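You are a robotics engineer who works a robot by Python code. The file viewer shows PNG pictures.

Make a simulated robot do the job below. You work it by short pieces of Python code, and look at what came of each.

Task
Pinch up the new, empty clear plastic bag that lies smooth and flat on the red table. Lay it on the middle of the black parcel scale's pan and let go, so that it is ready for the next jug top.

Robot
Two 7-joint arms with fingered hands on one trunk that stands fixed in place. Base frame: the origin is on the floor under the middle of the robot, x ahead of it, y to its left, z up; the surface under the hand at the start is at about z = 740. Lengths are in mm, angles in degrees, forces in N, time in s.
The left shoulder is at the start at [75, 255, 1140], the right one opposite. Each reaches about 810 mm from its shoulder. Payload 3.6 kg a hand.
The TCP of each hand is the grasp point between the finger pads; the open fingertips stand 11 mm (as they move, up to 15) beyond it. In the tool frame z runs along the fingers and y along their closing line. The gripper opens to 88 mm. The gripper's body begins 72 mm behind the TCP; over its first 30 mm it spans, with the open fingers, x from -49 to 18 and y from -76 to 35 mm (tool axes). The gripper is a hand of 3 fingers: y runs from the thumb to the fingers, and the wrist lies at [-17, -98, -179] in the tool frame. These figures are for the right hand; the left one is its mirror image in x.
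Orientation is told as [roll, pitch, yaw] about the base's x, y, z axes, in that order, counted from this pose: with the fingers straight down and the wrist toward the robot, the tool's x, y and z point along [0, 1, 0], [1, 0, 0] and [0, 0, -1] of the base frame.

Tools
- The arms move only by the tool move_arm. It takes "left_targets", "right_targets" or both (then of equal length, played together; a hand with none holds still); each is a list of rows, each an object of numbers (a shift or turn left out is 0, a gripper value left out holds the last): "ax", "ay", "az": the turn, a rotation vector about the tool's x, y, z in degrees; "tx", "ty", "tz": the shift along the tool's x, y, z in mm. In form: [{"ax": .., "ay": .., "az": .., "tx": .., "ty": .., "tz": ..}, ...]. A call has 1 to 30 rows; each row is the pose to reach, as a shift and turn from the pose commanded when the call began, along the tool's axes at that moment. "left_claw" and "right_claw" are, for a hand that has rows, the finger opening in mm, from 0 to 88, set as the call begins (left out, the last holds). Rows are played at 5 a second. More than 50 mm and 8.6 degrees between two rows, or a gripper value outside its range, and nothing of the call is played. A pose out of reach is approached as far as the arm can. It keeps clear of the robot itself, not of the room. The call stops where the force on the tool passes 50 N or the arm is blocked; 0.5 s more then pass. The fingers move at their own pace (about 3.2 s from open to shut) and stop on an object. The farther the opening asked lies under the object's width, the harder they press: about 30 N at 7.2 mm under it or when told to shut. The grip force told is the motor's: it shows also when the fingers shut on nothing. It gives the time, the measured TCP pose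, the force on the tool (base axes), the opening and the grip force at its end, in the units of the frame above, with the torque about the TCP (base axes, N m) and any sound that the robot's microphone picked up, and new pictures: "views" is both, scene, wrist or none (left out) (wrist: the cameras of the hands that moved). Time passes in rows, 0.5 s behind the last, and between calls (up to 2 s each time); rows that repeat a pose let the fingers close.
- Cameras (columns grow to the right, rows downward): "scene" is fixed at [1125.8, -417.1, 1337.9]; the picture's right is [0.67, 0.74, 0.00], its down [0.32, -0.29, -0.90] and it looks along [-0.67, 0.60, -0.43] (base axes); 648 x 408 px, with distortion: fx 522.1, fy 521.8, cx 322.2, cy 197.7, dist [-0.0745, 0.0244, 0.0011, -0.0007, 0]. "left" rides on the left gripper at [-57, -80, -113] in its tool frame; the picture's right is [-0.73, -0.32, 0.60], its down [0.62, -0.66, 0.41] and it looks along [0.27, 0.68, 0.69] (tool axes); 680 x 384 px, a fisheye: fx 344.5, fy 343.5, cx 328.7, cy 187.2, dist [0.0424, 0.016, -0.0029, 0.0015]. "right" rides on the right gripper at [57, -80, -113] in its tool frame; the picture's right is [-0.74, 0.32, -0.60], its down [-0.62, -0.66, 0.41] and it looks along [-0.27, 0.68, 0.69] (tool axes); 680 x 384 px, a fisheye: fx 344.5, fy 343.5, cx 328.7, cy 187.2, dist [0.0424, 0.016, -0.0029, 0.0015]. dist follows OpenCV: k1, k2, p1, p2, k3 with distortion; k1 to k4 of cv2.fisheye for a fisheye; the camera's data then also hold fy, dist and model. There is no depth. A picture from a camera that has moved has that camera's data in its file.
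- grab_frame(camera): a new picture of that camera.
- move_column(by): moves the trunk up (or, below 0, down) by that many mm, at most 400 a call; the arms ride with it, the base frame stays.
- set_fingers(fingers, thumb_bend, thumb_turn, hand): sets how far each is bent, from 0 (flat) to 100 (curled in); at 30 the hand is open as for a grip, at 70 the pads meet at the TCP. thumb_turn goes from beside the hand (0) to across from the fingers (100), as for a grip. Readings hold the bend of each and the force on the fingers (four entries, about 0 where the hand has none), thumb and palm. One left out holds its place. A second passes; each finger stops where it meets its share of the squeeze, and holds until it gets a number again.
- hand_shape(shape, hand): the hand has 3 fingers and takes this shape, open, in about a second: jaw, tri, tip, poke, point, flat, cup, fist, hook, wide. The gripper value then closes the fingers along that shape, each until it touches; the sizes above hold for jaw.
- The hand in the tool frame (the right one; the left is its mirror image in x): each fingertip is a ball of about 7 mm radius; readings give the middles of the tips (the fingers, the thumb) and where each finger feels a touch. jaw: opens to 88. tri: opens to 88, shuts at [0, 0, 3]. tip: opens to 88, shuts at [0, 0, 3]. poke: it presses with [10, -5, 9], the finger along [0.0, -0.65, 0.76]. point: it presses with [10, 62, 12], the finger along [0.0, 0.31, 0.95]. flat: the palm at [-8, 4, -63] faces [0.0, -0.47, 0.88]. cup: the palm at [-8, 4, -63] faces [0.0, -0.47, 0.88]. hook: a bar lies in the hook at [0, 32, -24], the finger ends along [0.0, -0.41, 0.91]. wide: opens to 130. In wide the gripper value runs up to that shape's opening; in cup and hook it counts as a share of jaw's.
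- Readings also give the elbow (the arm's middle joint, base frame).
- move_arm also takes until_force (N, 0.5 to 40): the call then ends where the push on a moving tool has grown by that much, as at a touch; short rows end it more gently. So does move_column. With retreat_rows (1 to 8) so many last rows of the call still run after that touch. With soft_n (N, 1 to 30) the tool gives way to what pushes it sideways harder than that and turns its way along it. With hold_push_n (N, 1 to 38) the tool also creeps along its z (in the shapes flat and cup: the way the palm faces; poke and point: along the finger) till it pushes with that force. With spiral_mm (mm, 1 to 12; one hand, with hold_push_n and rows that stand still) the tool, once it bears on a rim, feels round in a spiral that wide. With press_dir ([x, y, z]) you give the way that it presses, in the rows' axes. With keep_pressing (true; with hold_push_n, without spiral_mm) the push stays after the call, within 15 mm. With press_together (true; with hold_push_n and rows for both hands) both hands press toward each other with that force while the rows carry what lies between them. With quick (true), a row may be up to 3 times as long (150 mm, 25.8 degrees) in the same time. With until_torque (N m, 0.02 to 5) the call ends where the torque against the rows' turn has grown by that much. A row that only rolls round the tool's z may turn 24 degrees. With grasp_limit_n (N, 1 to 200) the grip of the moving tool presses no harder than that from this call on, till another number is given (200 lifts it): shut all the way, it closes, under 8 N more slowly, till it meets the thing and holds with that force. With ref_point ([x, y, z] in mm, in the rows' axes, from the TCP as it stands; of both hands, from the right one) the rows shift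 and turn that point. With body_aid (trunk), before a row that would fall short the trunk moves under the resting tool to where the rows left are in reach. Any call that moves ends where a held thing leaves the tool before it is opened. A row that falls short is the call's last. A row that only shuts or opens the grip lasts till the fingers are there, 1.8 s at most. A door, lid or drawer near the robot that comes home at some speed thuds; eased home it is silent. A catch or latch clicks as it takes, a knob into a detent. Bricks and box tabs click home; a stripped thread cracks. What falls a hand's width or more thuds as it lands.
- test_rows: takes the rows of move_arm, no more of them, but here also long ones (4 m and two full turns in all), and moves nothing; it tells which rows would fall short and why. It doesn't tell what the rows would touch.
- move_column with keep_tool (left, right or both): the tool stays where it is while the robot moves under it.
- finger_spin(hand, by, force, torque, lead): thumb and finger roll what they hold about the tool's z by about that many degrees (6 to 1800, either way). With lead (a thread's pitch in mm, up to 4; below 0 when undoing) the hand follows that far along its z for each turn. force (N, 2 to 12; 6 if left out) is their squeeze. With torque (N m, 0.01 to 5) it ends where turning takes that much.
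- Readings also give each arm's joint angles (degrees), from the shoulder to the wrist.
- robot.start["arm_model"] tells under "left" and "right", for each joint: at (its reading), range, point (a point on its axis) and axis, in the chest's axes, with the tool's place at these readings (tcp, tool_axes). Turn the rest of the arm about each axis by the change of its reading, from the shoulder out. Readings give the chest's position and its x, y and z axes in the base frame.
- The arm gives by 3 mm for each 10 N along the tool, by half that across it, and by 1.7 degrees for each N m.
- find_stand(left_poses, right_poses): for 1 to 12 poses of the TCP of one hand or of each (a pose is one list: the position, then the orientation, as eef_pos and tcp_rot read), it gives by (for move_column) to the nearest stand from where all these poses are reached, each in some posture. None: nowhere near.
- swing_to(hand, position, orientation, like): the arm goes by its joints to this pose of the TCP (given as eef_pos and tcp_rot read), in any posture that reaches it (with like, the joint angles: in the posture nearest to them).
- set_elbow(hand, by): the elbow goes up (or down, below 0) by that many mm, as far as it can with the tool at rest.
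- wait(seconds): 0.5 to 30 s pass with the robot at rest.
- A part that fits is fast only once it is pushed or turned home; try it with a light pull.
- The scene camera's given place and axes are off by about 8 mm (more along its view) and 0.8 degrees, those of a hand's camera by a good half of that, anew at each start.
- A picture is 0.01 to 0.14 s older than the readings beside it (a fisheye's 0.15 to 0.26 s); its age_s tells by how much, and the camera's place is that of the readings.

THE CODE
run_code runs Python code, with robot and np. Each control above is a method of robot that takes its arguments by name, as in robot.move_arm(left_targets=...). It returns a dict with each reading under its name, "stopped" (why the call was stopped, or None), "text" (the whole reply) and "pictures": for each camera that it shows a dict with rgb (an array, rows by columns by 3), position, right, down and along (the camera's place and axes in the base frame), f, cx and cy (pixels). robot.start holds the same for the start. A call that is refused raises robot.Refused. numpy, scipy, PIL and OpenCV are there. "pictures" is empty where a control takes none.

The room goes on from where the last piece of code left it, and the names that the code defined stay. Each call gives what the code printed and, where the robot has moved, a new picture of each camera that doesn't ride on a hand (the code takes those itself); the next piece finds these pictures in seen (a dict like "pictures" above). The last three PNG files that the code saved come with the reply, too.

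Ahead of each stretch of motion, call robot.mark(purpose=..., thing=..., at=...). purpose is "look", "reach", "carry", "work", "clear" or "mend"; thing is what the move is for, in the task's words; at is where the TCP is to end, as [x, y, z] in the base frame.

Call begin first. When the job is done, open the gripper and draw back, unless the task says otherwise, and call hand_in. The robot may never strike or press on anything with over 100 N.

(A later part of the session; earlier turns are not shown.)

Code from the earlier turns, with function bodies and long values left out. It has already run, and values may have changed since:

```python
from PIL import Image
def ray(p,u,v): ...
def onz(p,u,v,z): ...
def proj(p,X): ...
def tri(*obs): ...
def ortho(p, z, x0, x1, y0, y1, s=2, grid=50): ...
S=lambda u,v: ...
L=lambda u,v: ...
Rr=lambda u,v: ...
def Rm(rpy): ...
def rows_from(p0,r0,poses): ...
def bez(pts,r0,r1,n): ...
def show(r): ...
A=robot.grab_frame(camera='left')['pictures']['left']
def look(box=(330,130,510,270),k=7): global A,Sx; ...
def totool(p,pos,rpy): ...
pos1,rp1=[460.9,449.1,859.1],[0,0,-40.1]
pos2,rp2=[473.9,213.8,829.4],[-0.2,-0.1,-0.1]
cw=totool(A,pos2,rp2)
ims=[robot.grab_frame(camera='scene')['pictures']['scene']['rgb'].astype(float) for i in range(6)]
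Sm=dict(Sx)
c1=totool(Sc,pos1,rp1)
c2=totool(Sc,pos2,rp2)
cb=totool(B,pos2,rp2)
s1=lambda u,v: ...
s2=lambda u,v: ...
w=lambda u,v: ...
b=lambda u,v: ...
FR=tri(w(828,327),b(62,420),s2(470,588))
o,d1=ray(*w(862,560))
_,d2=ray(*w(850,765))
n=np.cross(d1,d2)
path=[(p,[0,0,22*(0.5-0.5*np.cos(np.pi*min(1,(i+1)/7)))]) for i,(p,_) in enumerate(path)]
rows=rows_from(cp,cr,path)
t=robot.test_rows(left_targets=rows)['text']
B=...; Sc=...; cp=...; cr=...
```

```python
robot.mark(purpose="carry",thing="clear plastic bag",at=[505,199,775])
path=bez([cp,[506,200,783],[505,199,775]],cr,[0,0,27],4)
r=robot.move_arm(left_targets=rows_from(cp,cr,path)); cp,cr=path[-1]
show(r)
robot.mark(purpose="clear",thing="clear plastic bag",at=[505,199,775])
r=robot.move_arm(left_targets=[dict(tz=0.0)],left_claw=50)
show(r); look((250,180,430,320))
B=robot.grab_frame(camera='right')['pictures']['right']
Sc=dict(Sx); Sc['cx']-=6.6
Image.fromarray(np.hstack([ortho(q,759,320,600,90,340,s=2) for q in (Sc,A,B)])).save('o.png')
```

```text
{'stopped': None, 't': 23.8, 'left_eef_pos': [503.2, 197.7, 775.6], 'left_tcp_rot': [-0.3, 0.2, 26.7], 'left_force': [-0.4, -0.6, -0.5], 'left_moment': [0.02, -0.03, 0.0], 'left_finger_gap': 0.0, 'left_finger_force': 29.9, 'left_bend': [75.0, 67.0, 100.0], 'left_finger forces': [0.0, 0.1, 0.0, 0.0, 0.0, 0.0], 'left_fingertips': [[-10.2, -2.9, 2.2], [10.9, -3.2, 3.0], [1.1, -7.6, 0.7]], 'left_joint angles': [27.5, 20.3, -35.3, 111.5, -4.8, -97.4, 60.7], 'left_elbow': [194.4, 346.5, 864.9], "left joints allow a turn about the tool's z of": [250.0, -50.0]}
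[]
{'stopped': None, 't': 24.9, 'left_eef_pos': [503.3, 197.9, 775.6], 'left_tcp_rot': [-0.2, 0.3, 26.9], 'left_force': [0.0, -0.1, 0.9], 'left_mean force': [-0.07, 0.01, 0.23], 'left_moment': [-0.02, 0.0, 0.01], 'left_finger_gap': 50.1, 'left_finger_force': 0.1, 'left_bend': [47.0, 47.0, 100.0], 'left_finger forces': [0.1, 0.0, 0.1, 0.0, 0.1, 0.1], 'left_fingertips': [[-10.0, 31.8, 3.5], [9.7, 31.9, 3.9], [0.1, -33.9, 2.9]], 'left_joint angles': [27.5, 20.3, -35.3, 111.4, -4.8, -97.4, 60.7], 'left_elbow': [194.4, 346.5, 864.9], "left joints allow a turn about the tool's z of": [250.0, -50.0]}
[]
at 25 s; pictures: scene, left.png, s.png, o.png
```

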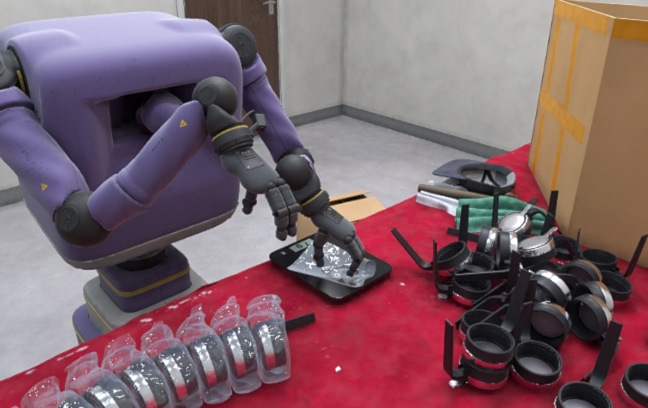

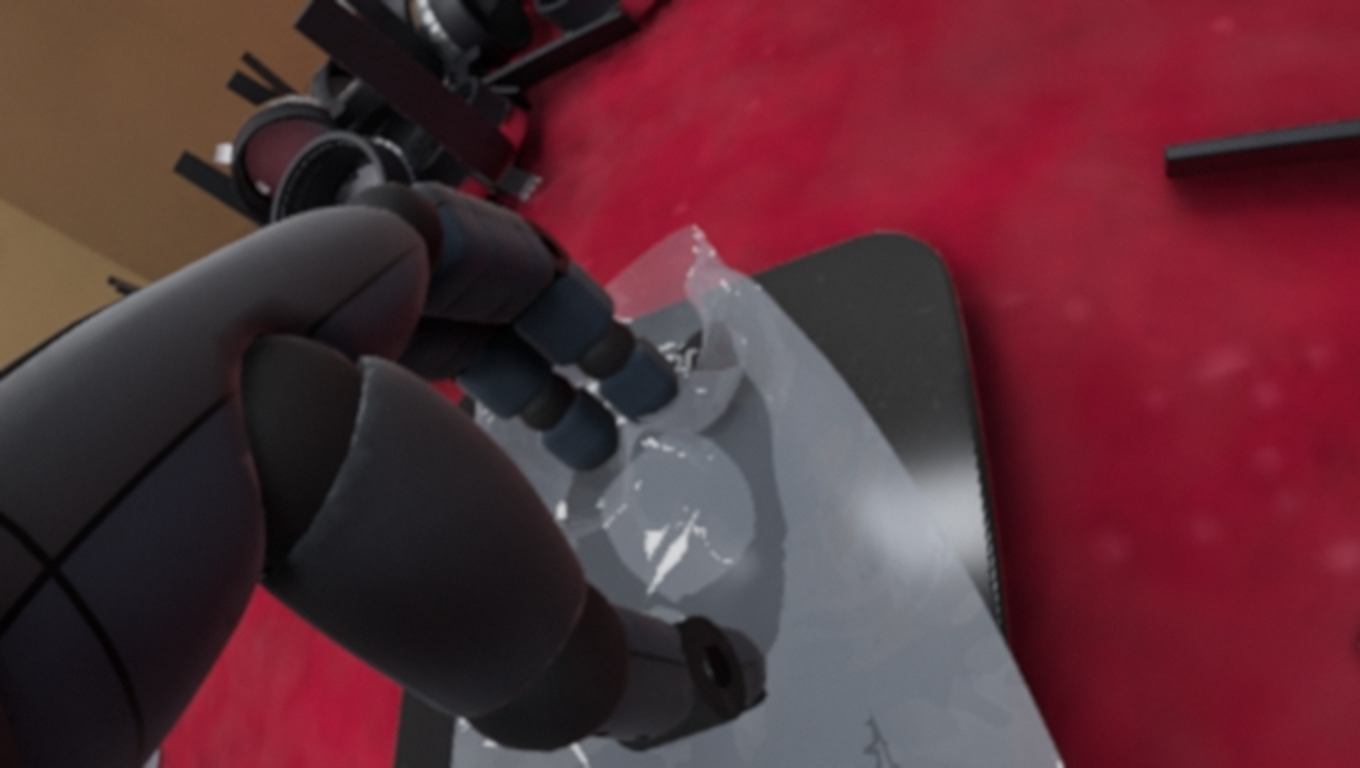

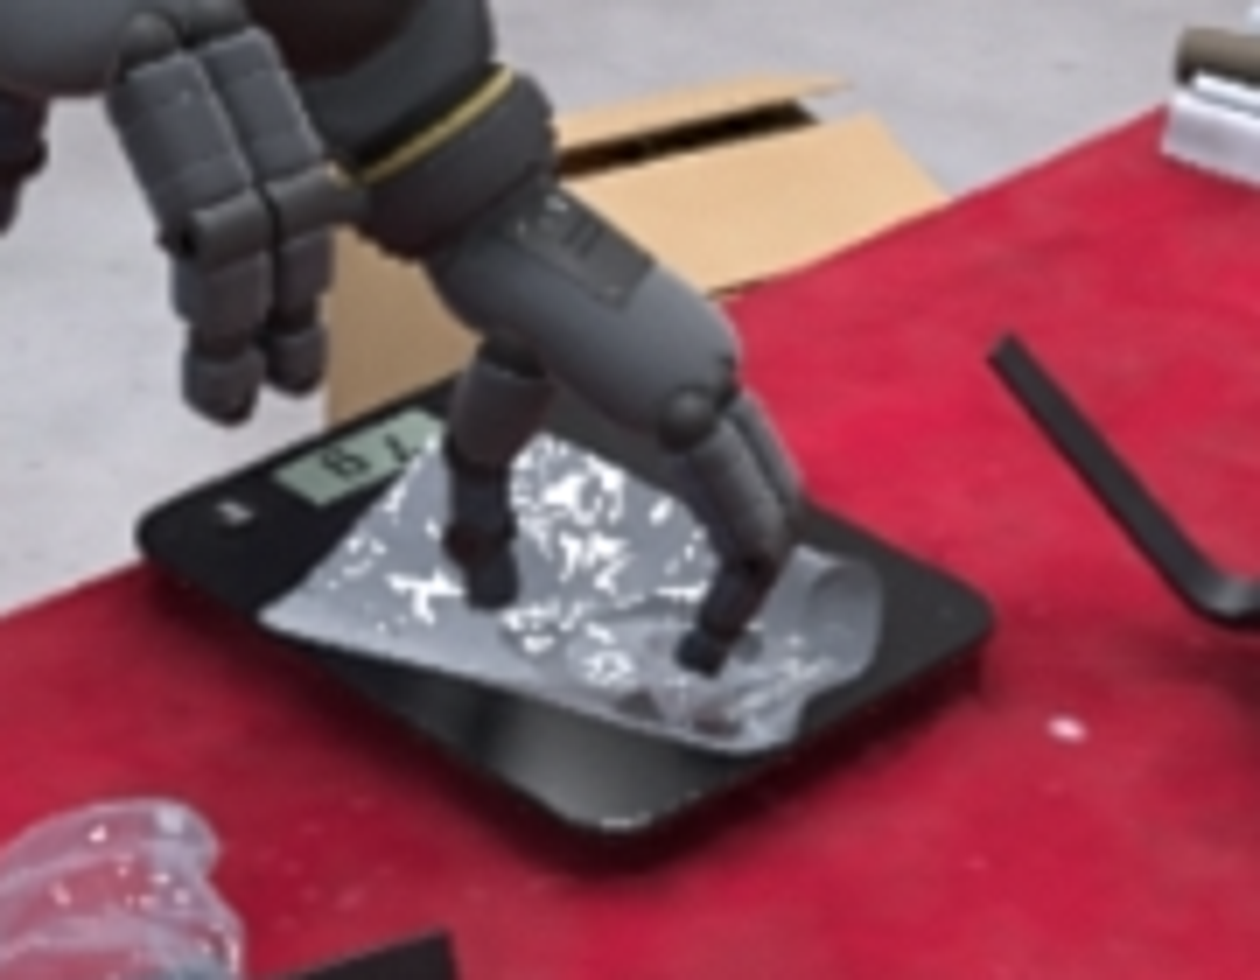

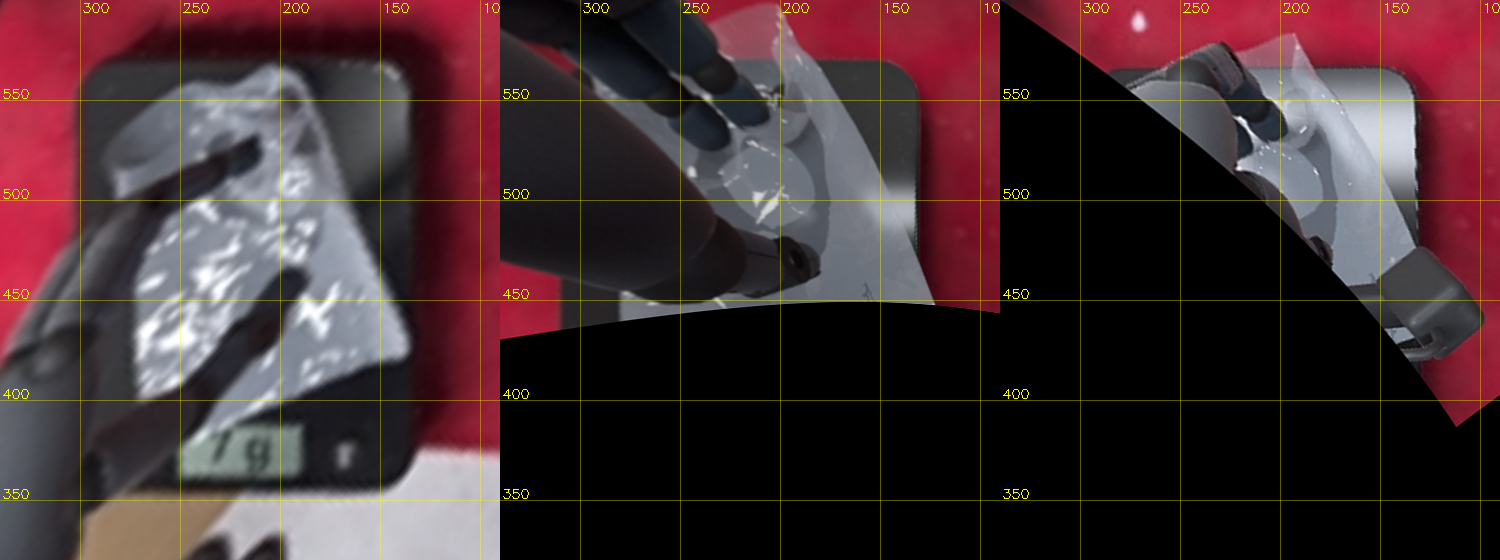

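```python
def look3():
    global B,Sc
    look((250,180,430,320))
    B=robot.grab_frame(camera='right')['pictures']['right']
    Sc=dict(Sx); Sc['cx']-=6.6
    Image.fromarray(np.hstack([ortho(q,759,320,600,90,340,s=2) for q in (Sc,A,B)])).save('o.png')
look3()
```

```text
at 25 s; pictures: left.png, s.png, o.png
```

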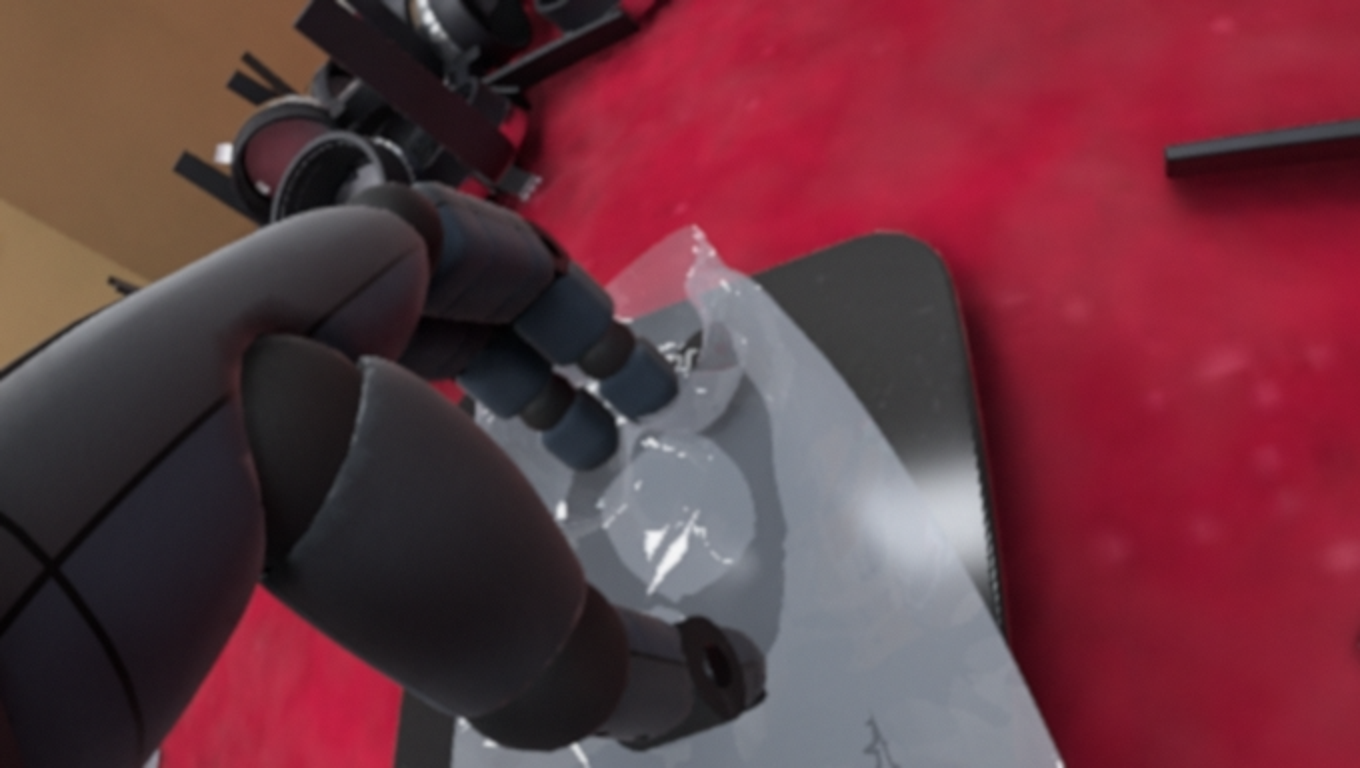

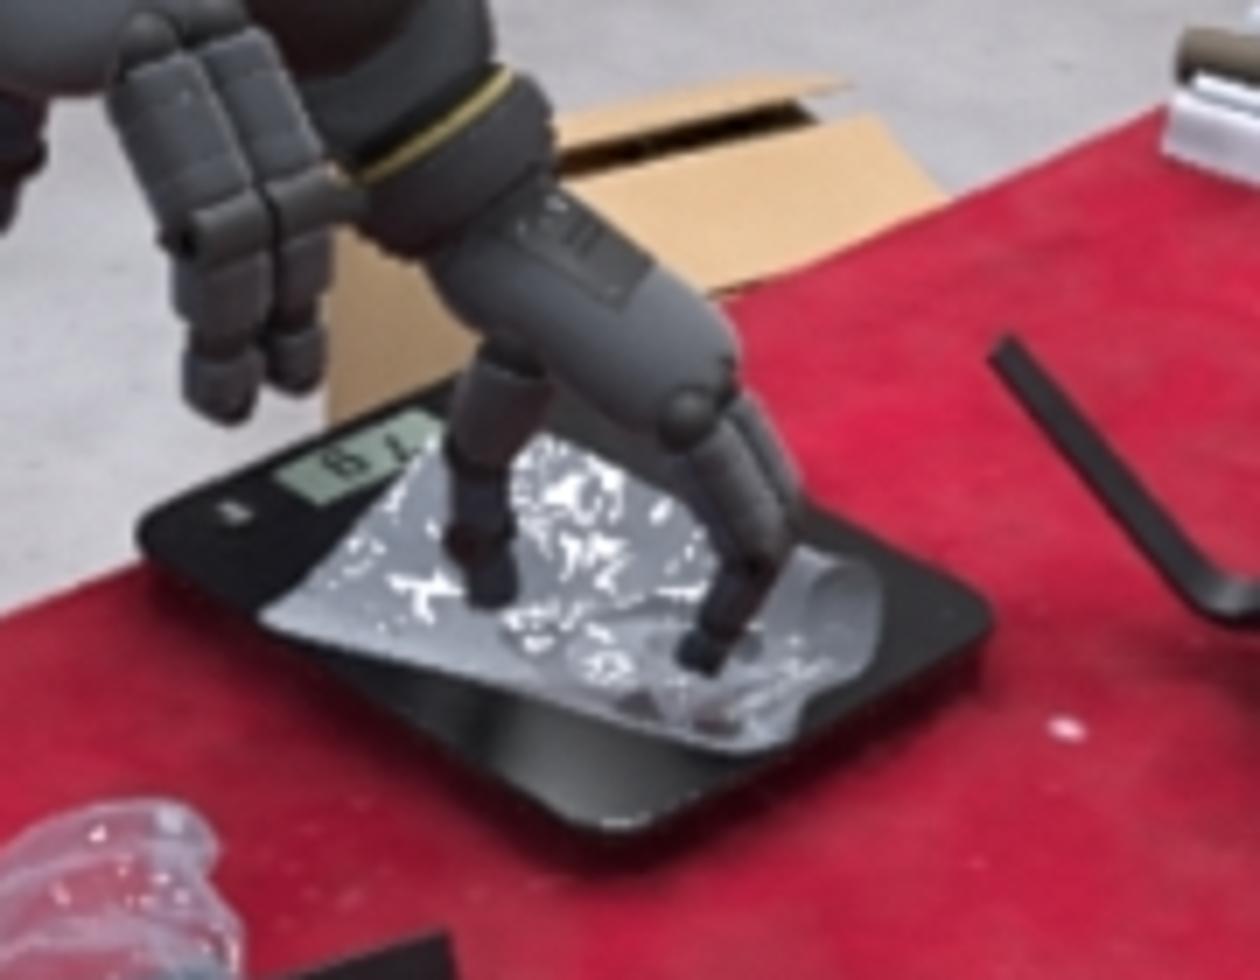

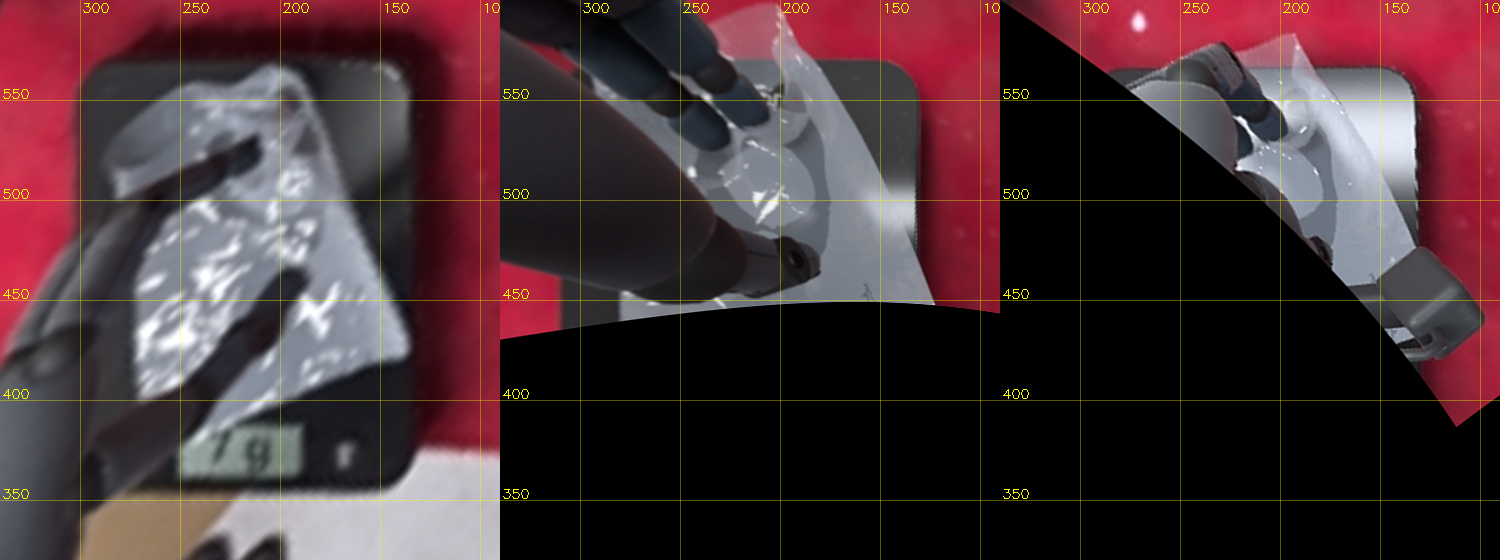

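```python
robot.mark(purpose="mend",thing="clear plastic bag",at=[479,196,770])
r=robot.move_arm(left_targets=[dict(tz=float(z)) for z in (2,3.5,4.5,5.5,6.5,7.5,8.5,9.5)],until_force=1.5)
show(r)
z=r['left_eef_pos'][2]
if r['stopped']:
    cp=np.array([505,199,z]); cr=[0,0,27]
    path=bez([cp,[480,196,z]],cr,[0,0,3],8)
    r=robot.move_arm(left_targets=rows_from(cp,cr,path),hold_push_n=1.5)
    cp,cr=path[-1]
    show(r)
look3()
```

```text
{'stopped': "stopped in row 5 (left hand): the force on the tool changed by as much as was asked; the commanded pose now lies on the row's line, as far along as the tool got", 't': 26.4, 'left_eef_pos': [501.5, 198.2, 771.8], 'left_tcp_rot': [-0.1, 0.1, 26.8], 'left_force': [-0.3, 0.1, -0.3], 'left_moment': [0.03, 0.01, 0.01], 'left_finger_gap': 50.3, 'left_finger_force': 0.1, 'left_bend': [47.0, 47.0, 100.0], 'left_finger forces': [0.0, 0.1, 0.0, 0.1, 0.0, 0.1], 'left_fingertips': [[-10.0, 31.8, 3.5], [9.7, 31.9, 3.9], [0.1, -33.9, 2.9]], 'left_joint angles': [27.2, 20.2, -35.4, 110.9, -5.1, -96.7, 60.9], 'left_elbow': [199.4, 346.5, 865.0], "left joints allow a turn about the tool's z of": [250.0, -50.0]}
["stopped in row 5 (left hand): the force on the tool changed by as much as was asked; the commanded pose now lies on the row's line, as far along as the tool got"]
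{'stopped': None, 't': 28.3, 'left_eef_pos': [477.5, 194.6, 770.0], 'left_tcp_rot': [-0.2, 0.0, 3.2], 'left_force': [-0.5, 0.4, 0.3], 'left_moment': [0.02, -0.02, 0.0], 'left_finger_gap': 50.3, 'left_finger_force': 0.0, 'left_bend': [47.0, 47.0, 100.0], 'left_finger forces': [0.1, 0.0, 0.0, 0.0, 0.0, 0.0], 'left_fingertips': [[-9.9, 32.1, 3.3], [9.6, 32.4, 2.8], [0.2, -33.0, 3.2]], 'left_joint angles': [23.5, 30.1, -35.7, 118.4, 8.0, -84.1, 46.2], 'left_elbow': [170.9, 395.4, 877.6], "left joints allow a turn about the tool's z of": [230.0, -70.0]}
[]
at 28 s; pictures: scene, left.png, s.png, o.png
```

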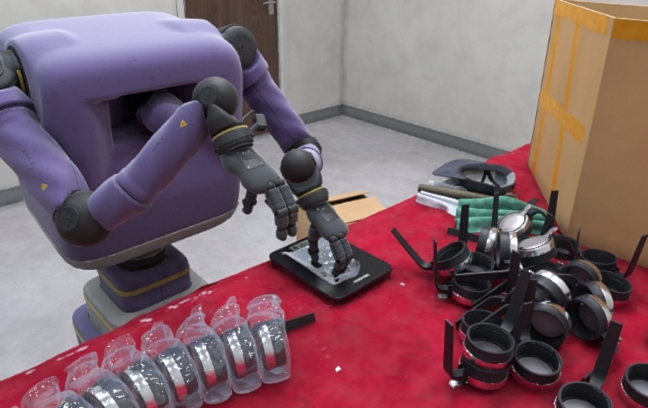

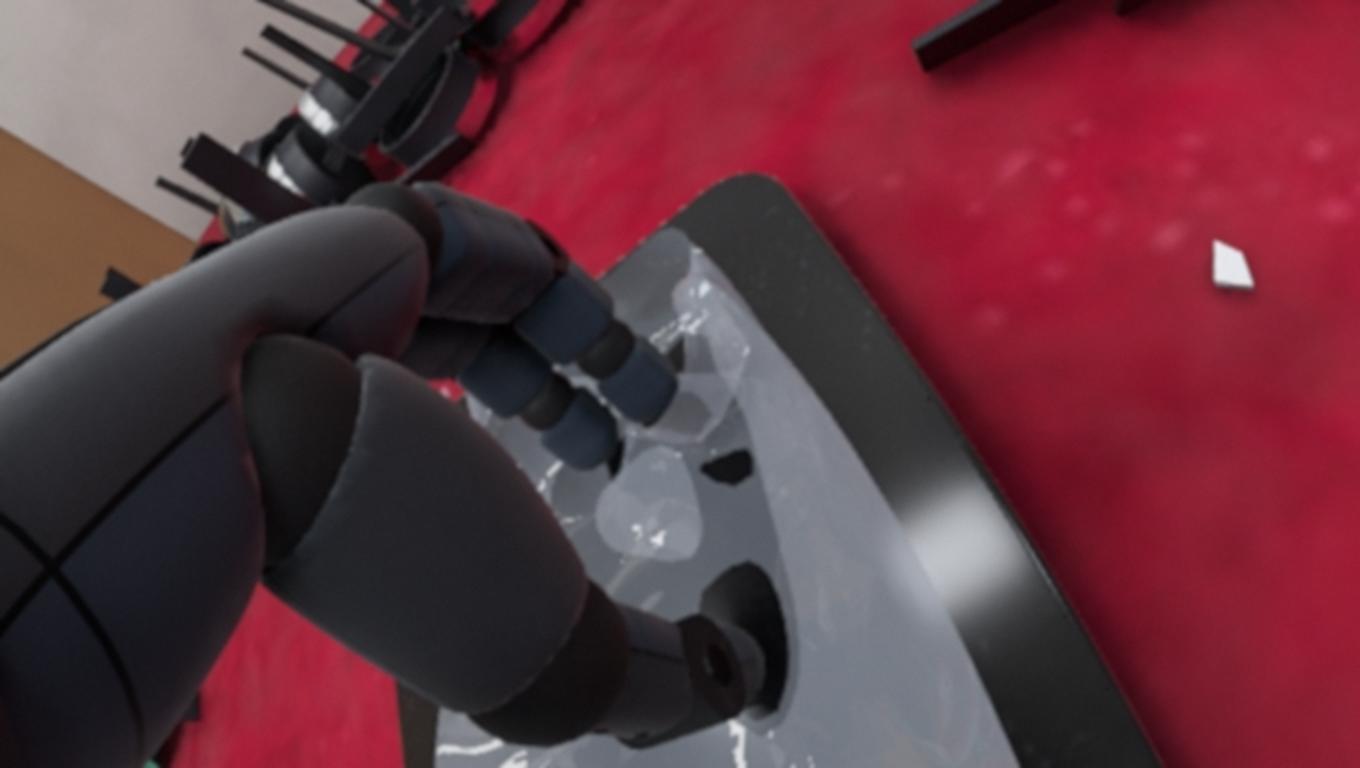

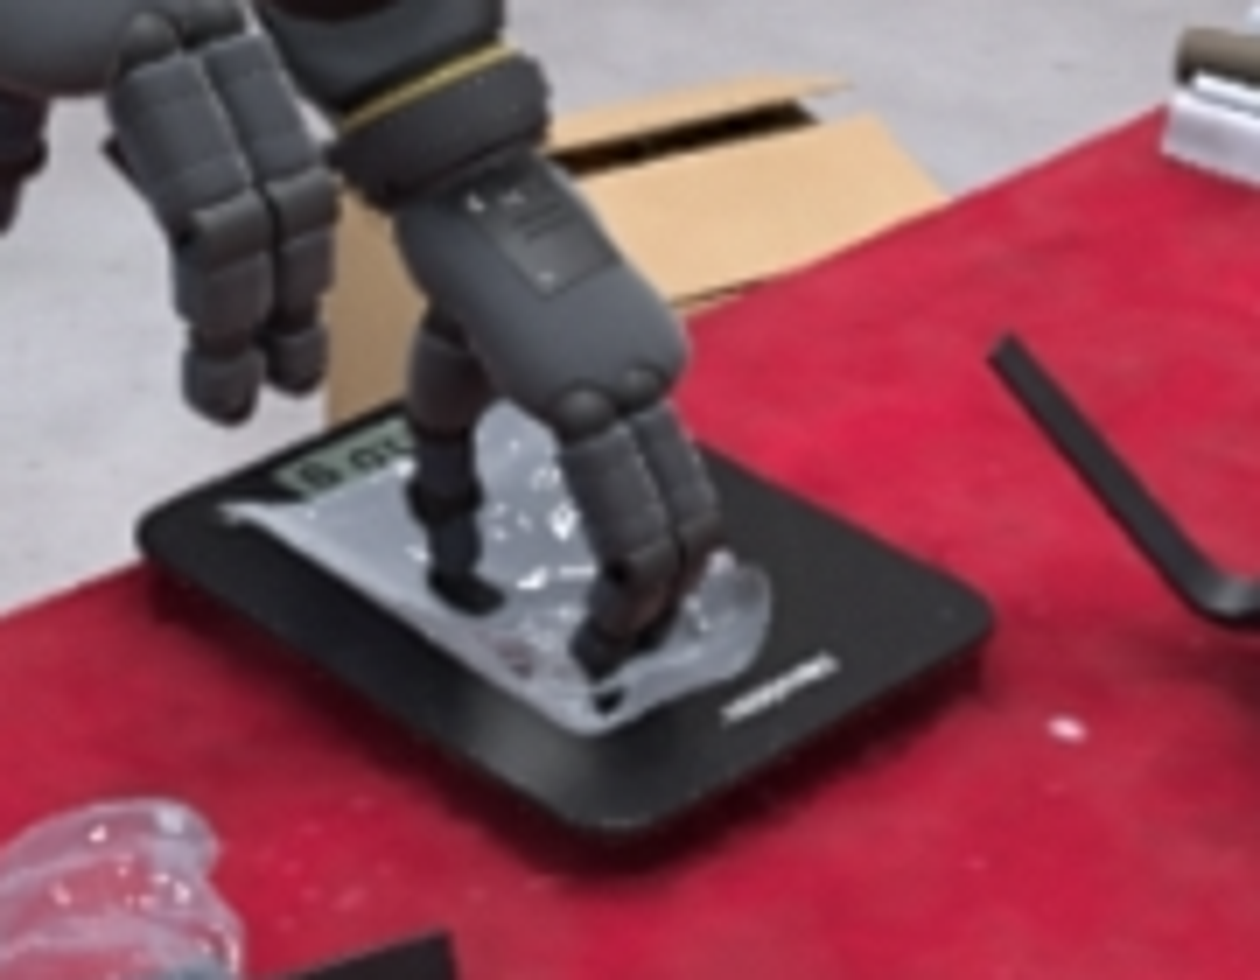

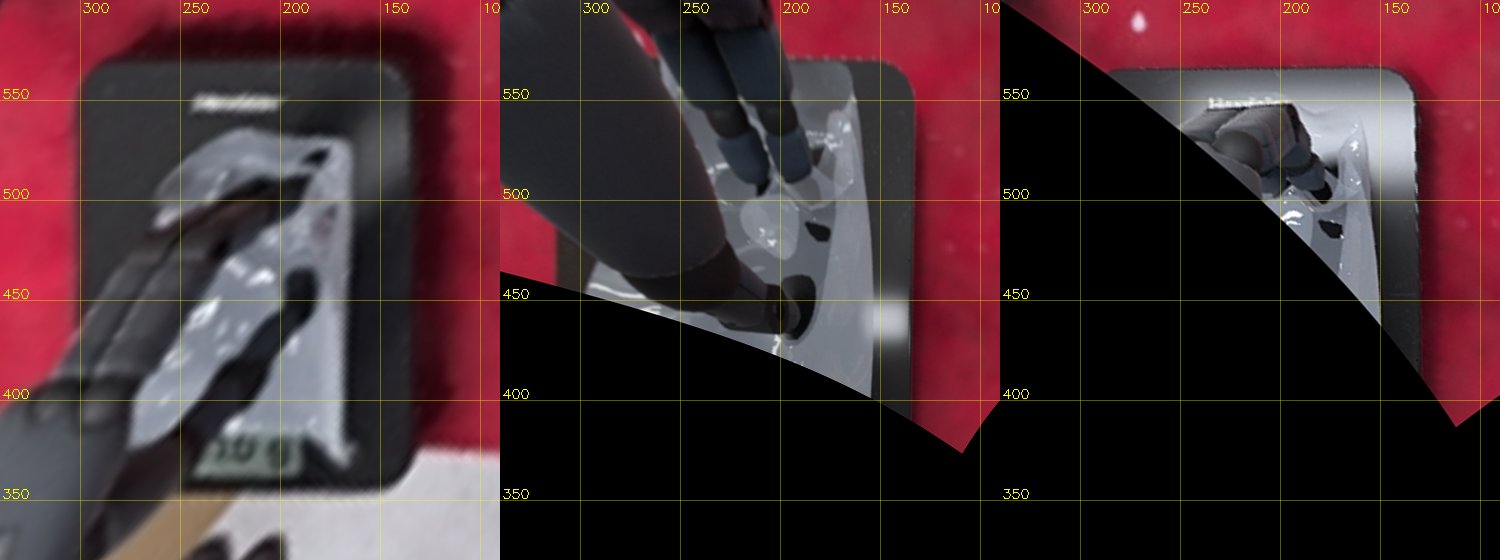

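```python
robot.mark(purpose="clear",thing="clear plastic bag",at=[430,340,915])
cp=np.array([479,195.5,770]); cr=[0,0,3]
path=bez([cp,[479,195.5,800],[478,200,820]],cr,cr,5)
r=robot.move_arm(left_targets=rows_from(cp,cr,path)); cp,cr=path[-1]
show(r); look3()
```

```text
{'stopped': None, 't': 30.4, 'left_eef_pos': [477.3, 198.1, 819.0], 'left_tcp_rot': [-0.2, 0.0, 2.8], 'left_force': [-0.5, 0.4, 0.3], 'left_moment': [0.0, -0.02, 0.01], 'left_finger_gap': 49.9, 'left_finger_force': 0.1, 'left_bend': [47.0, 47.0, 100.0], 'left_finger forces': [0.0, 0.0, 0.1, 0.0, 0.1, 0.0], 'left_fingertips': [[-9.8, 32.1, 4.0], [10.1, 32.1, 4.2], [0.2, -33.0, 3.2]], 'left_joint angles': [27.2, 30.6, -32.9, 123.9, 12.5, -92.3, 44.6], 'left_elbow': [189.6, 397.3, 885.3], "left joints allow a turn about the tool's z of": [240.0, -60.0]}
[]
at 30 s; pictures: scene, left.png, s.png, o.png
```

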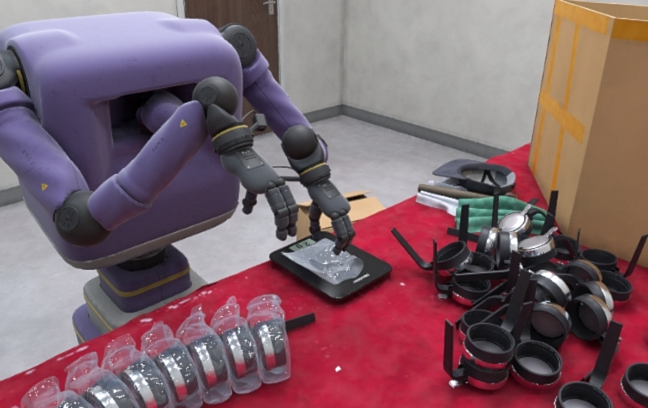

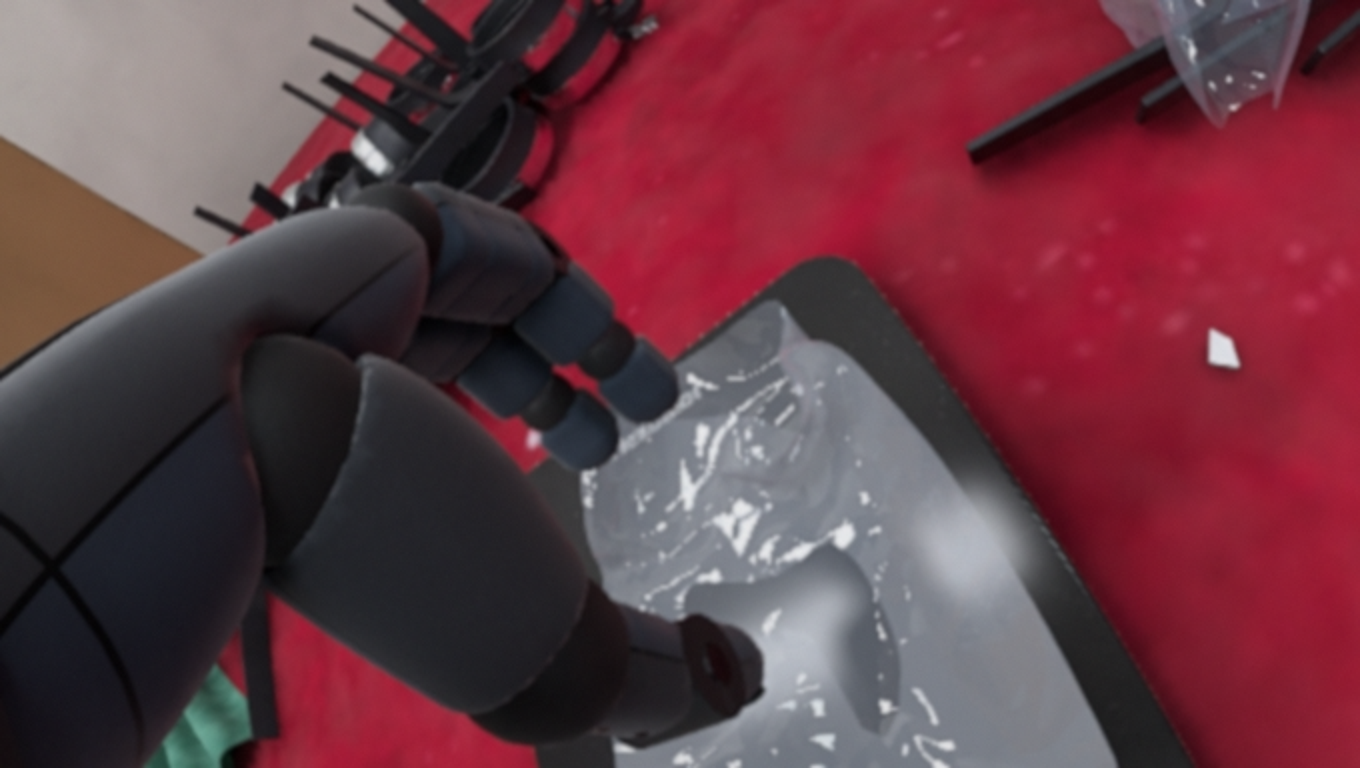

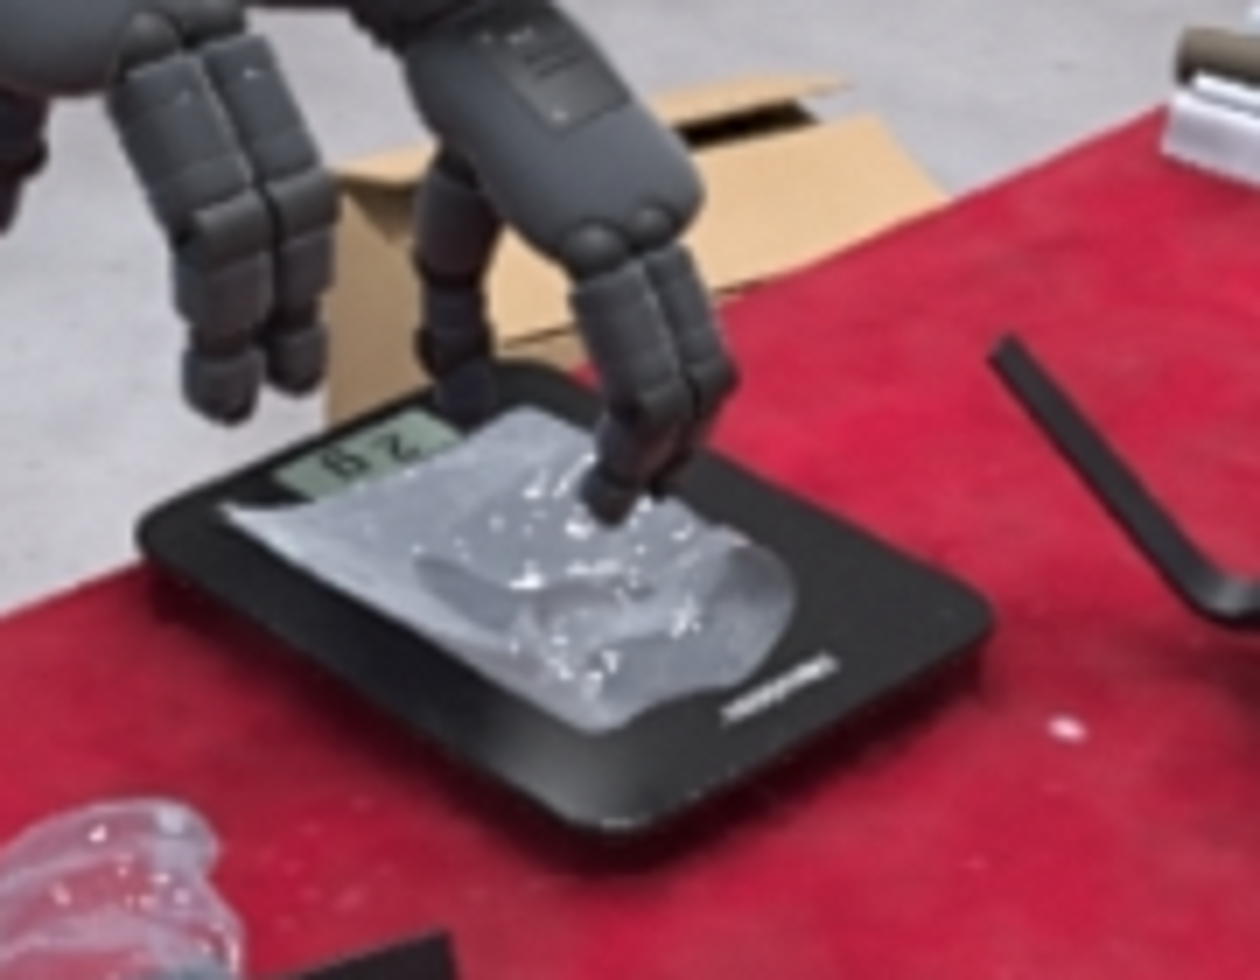

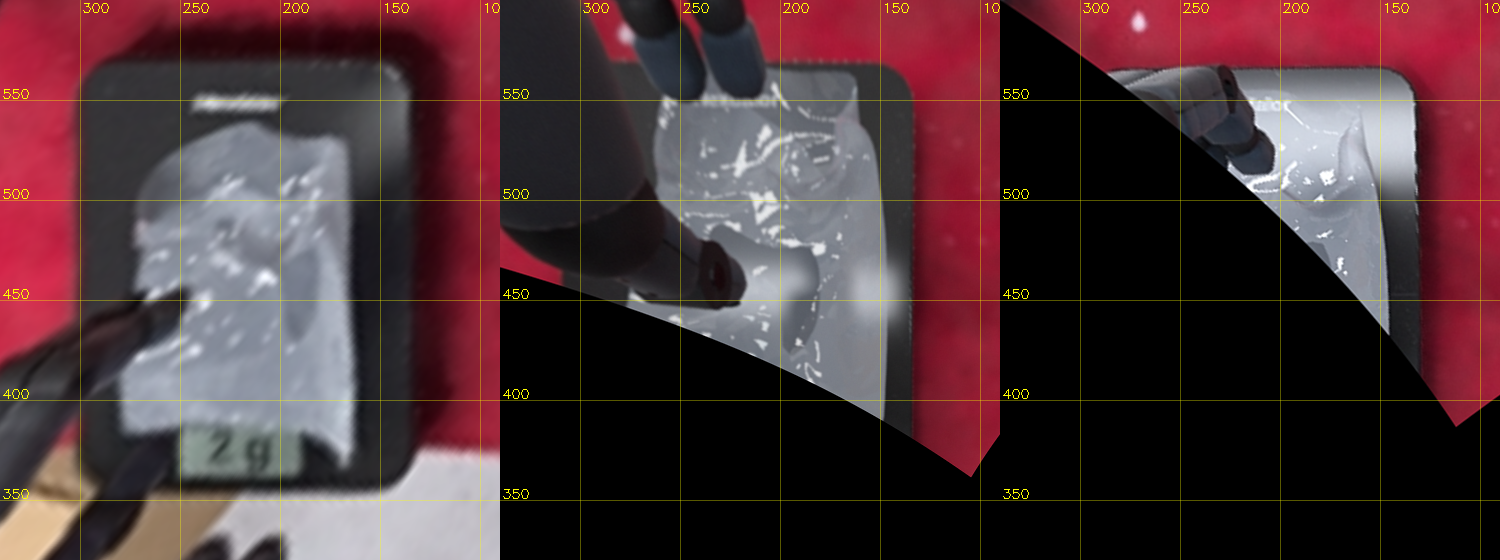

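```python
robot.mark(purpose="clear",thing="clear plastic bag",at=[420,370,930])
path=bez([cp,[465,235,900],[420,370,930]],cr,[0,0,0],9)
rows=rows_from(cp,cr,path)
t=robot.test_rows(left_targets=rows)['text']; print(t)
if 'every row is in reach' in t:
    r=robot.move_arm(left_targets=rows,left_claw=88); cp,cr=path[-1]
    show(r); look3()
```

```text
every row is in reach
left fingertips at the last pose, as now bent (base frame): [[451.0, 360.0, 925.0], [451.0, 380.0, 925.0], [386.0, 370.0, 926.0]]
{'stopped': None, 't': 32.6, 'left_eef_pos': [421.4, 368.6, 928.7], 'left_tcp_rot': [-0.2, 0.0, 0.1], 'left_force': [-0.3, -0.8, 0.9], 'left_moment': [0.0, -0.01, 0.0], 'left_finger_gap': 82.1, 'left_finger_force': 0.0, 'left_bend': [30.0, 35.0, 98.0], 'left_finger forces': [0.0, 0.0, 0.0, 0.0, 0.1, 0.1], 'left_fingertips': [[-10.1, 51.7, 2.7], [9.4, 50.9, 3.0], [0.2, -52.3, 0.5]], 'left_joint angles': [8.3, 55.0, 11.4, 136.0, 49.5, -90.5, 30.9], 'left_elbow': [104.5, 512.7, 965.9], "left joints allow a turn about the tool's z of": [220.0, -50.0]}
[]
at 33 s; pictures: scene, left.png, s.png, o.png
```

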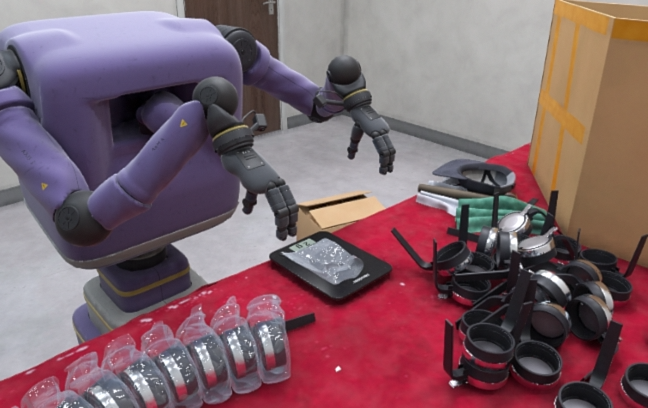

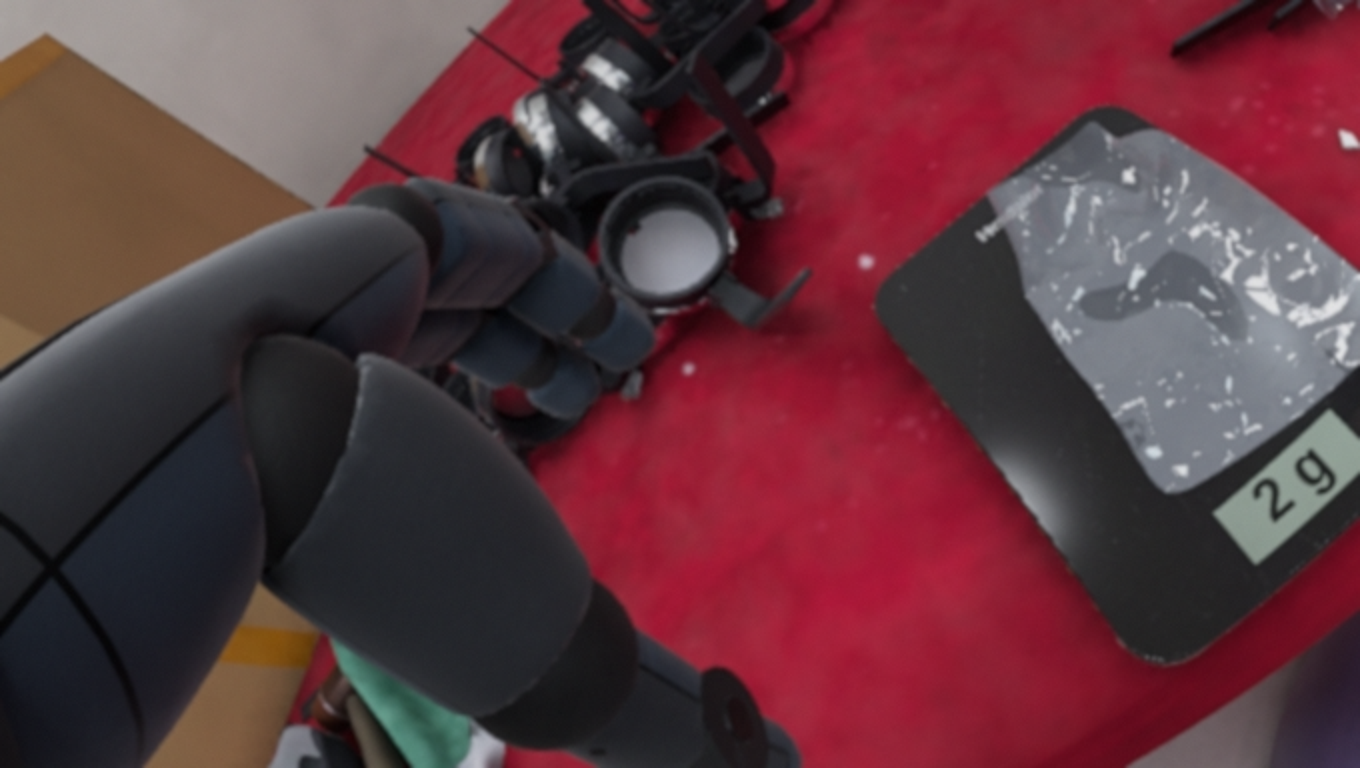

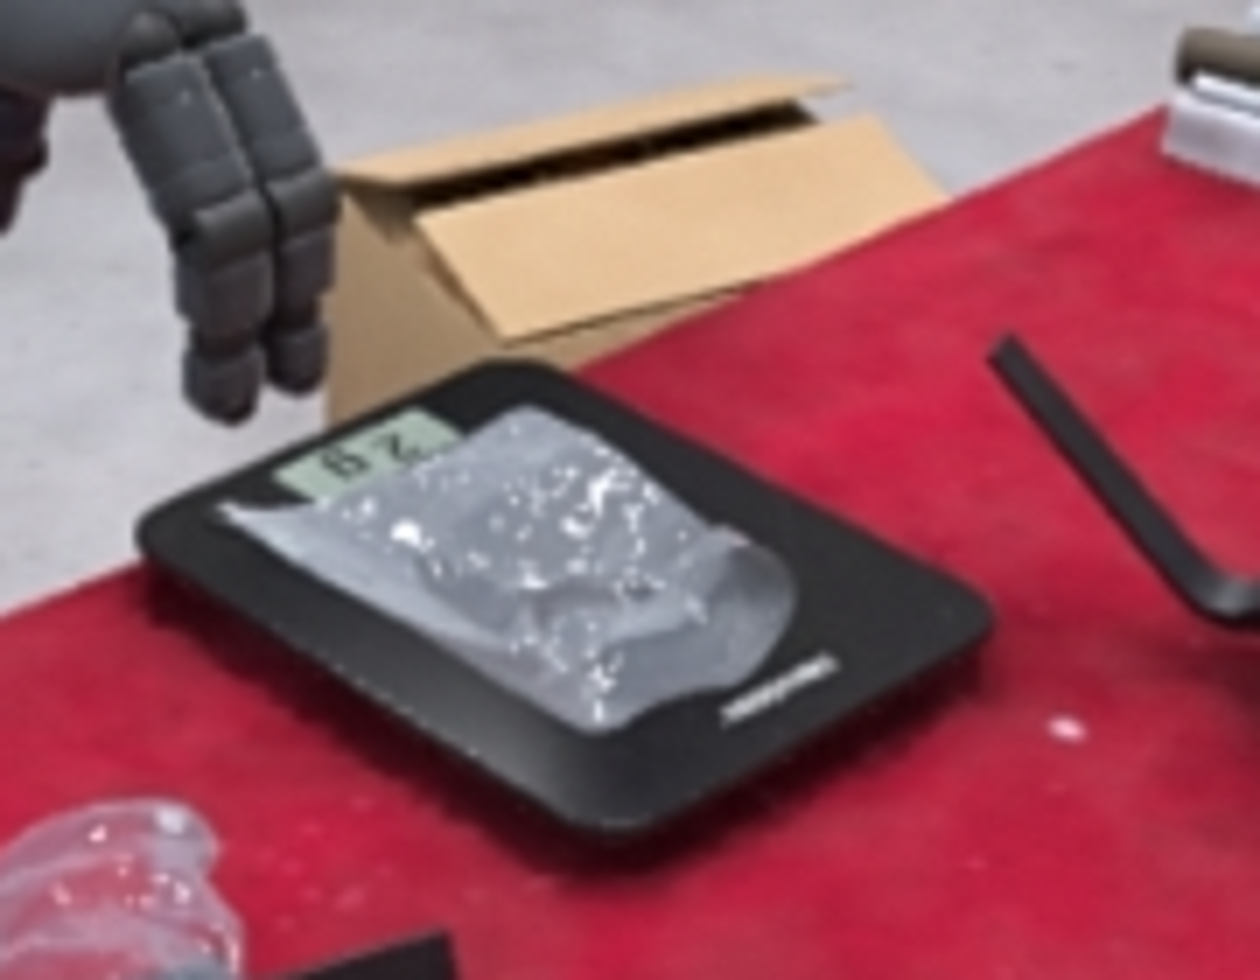

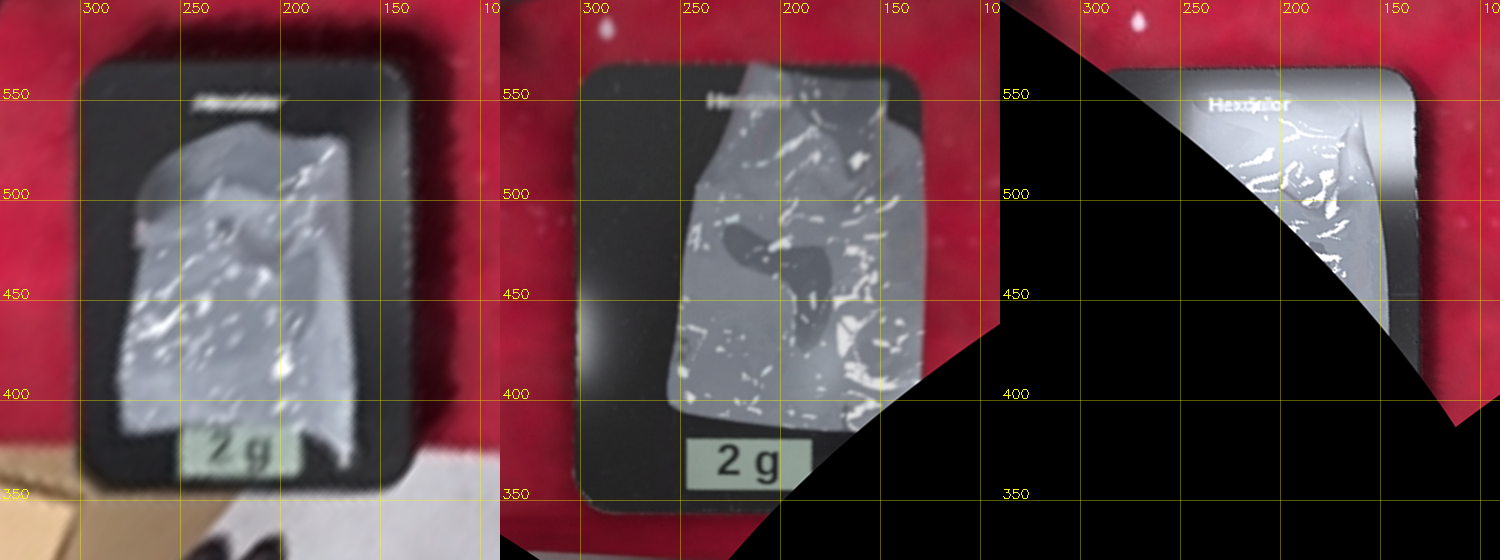

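Request:
hand_in()

```text
Handed in.
```

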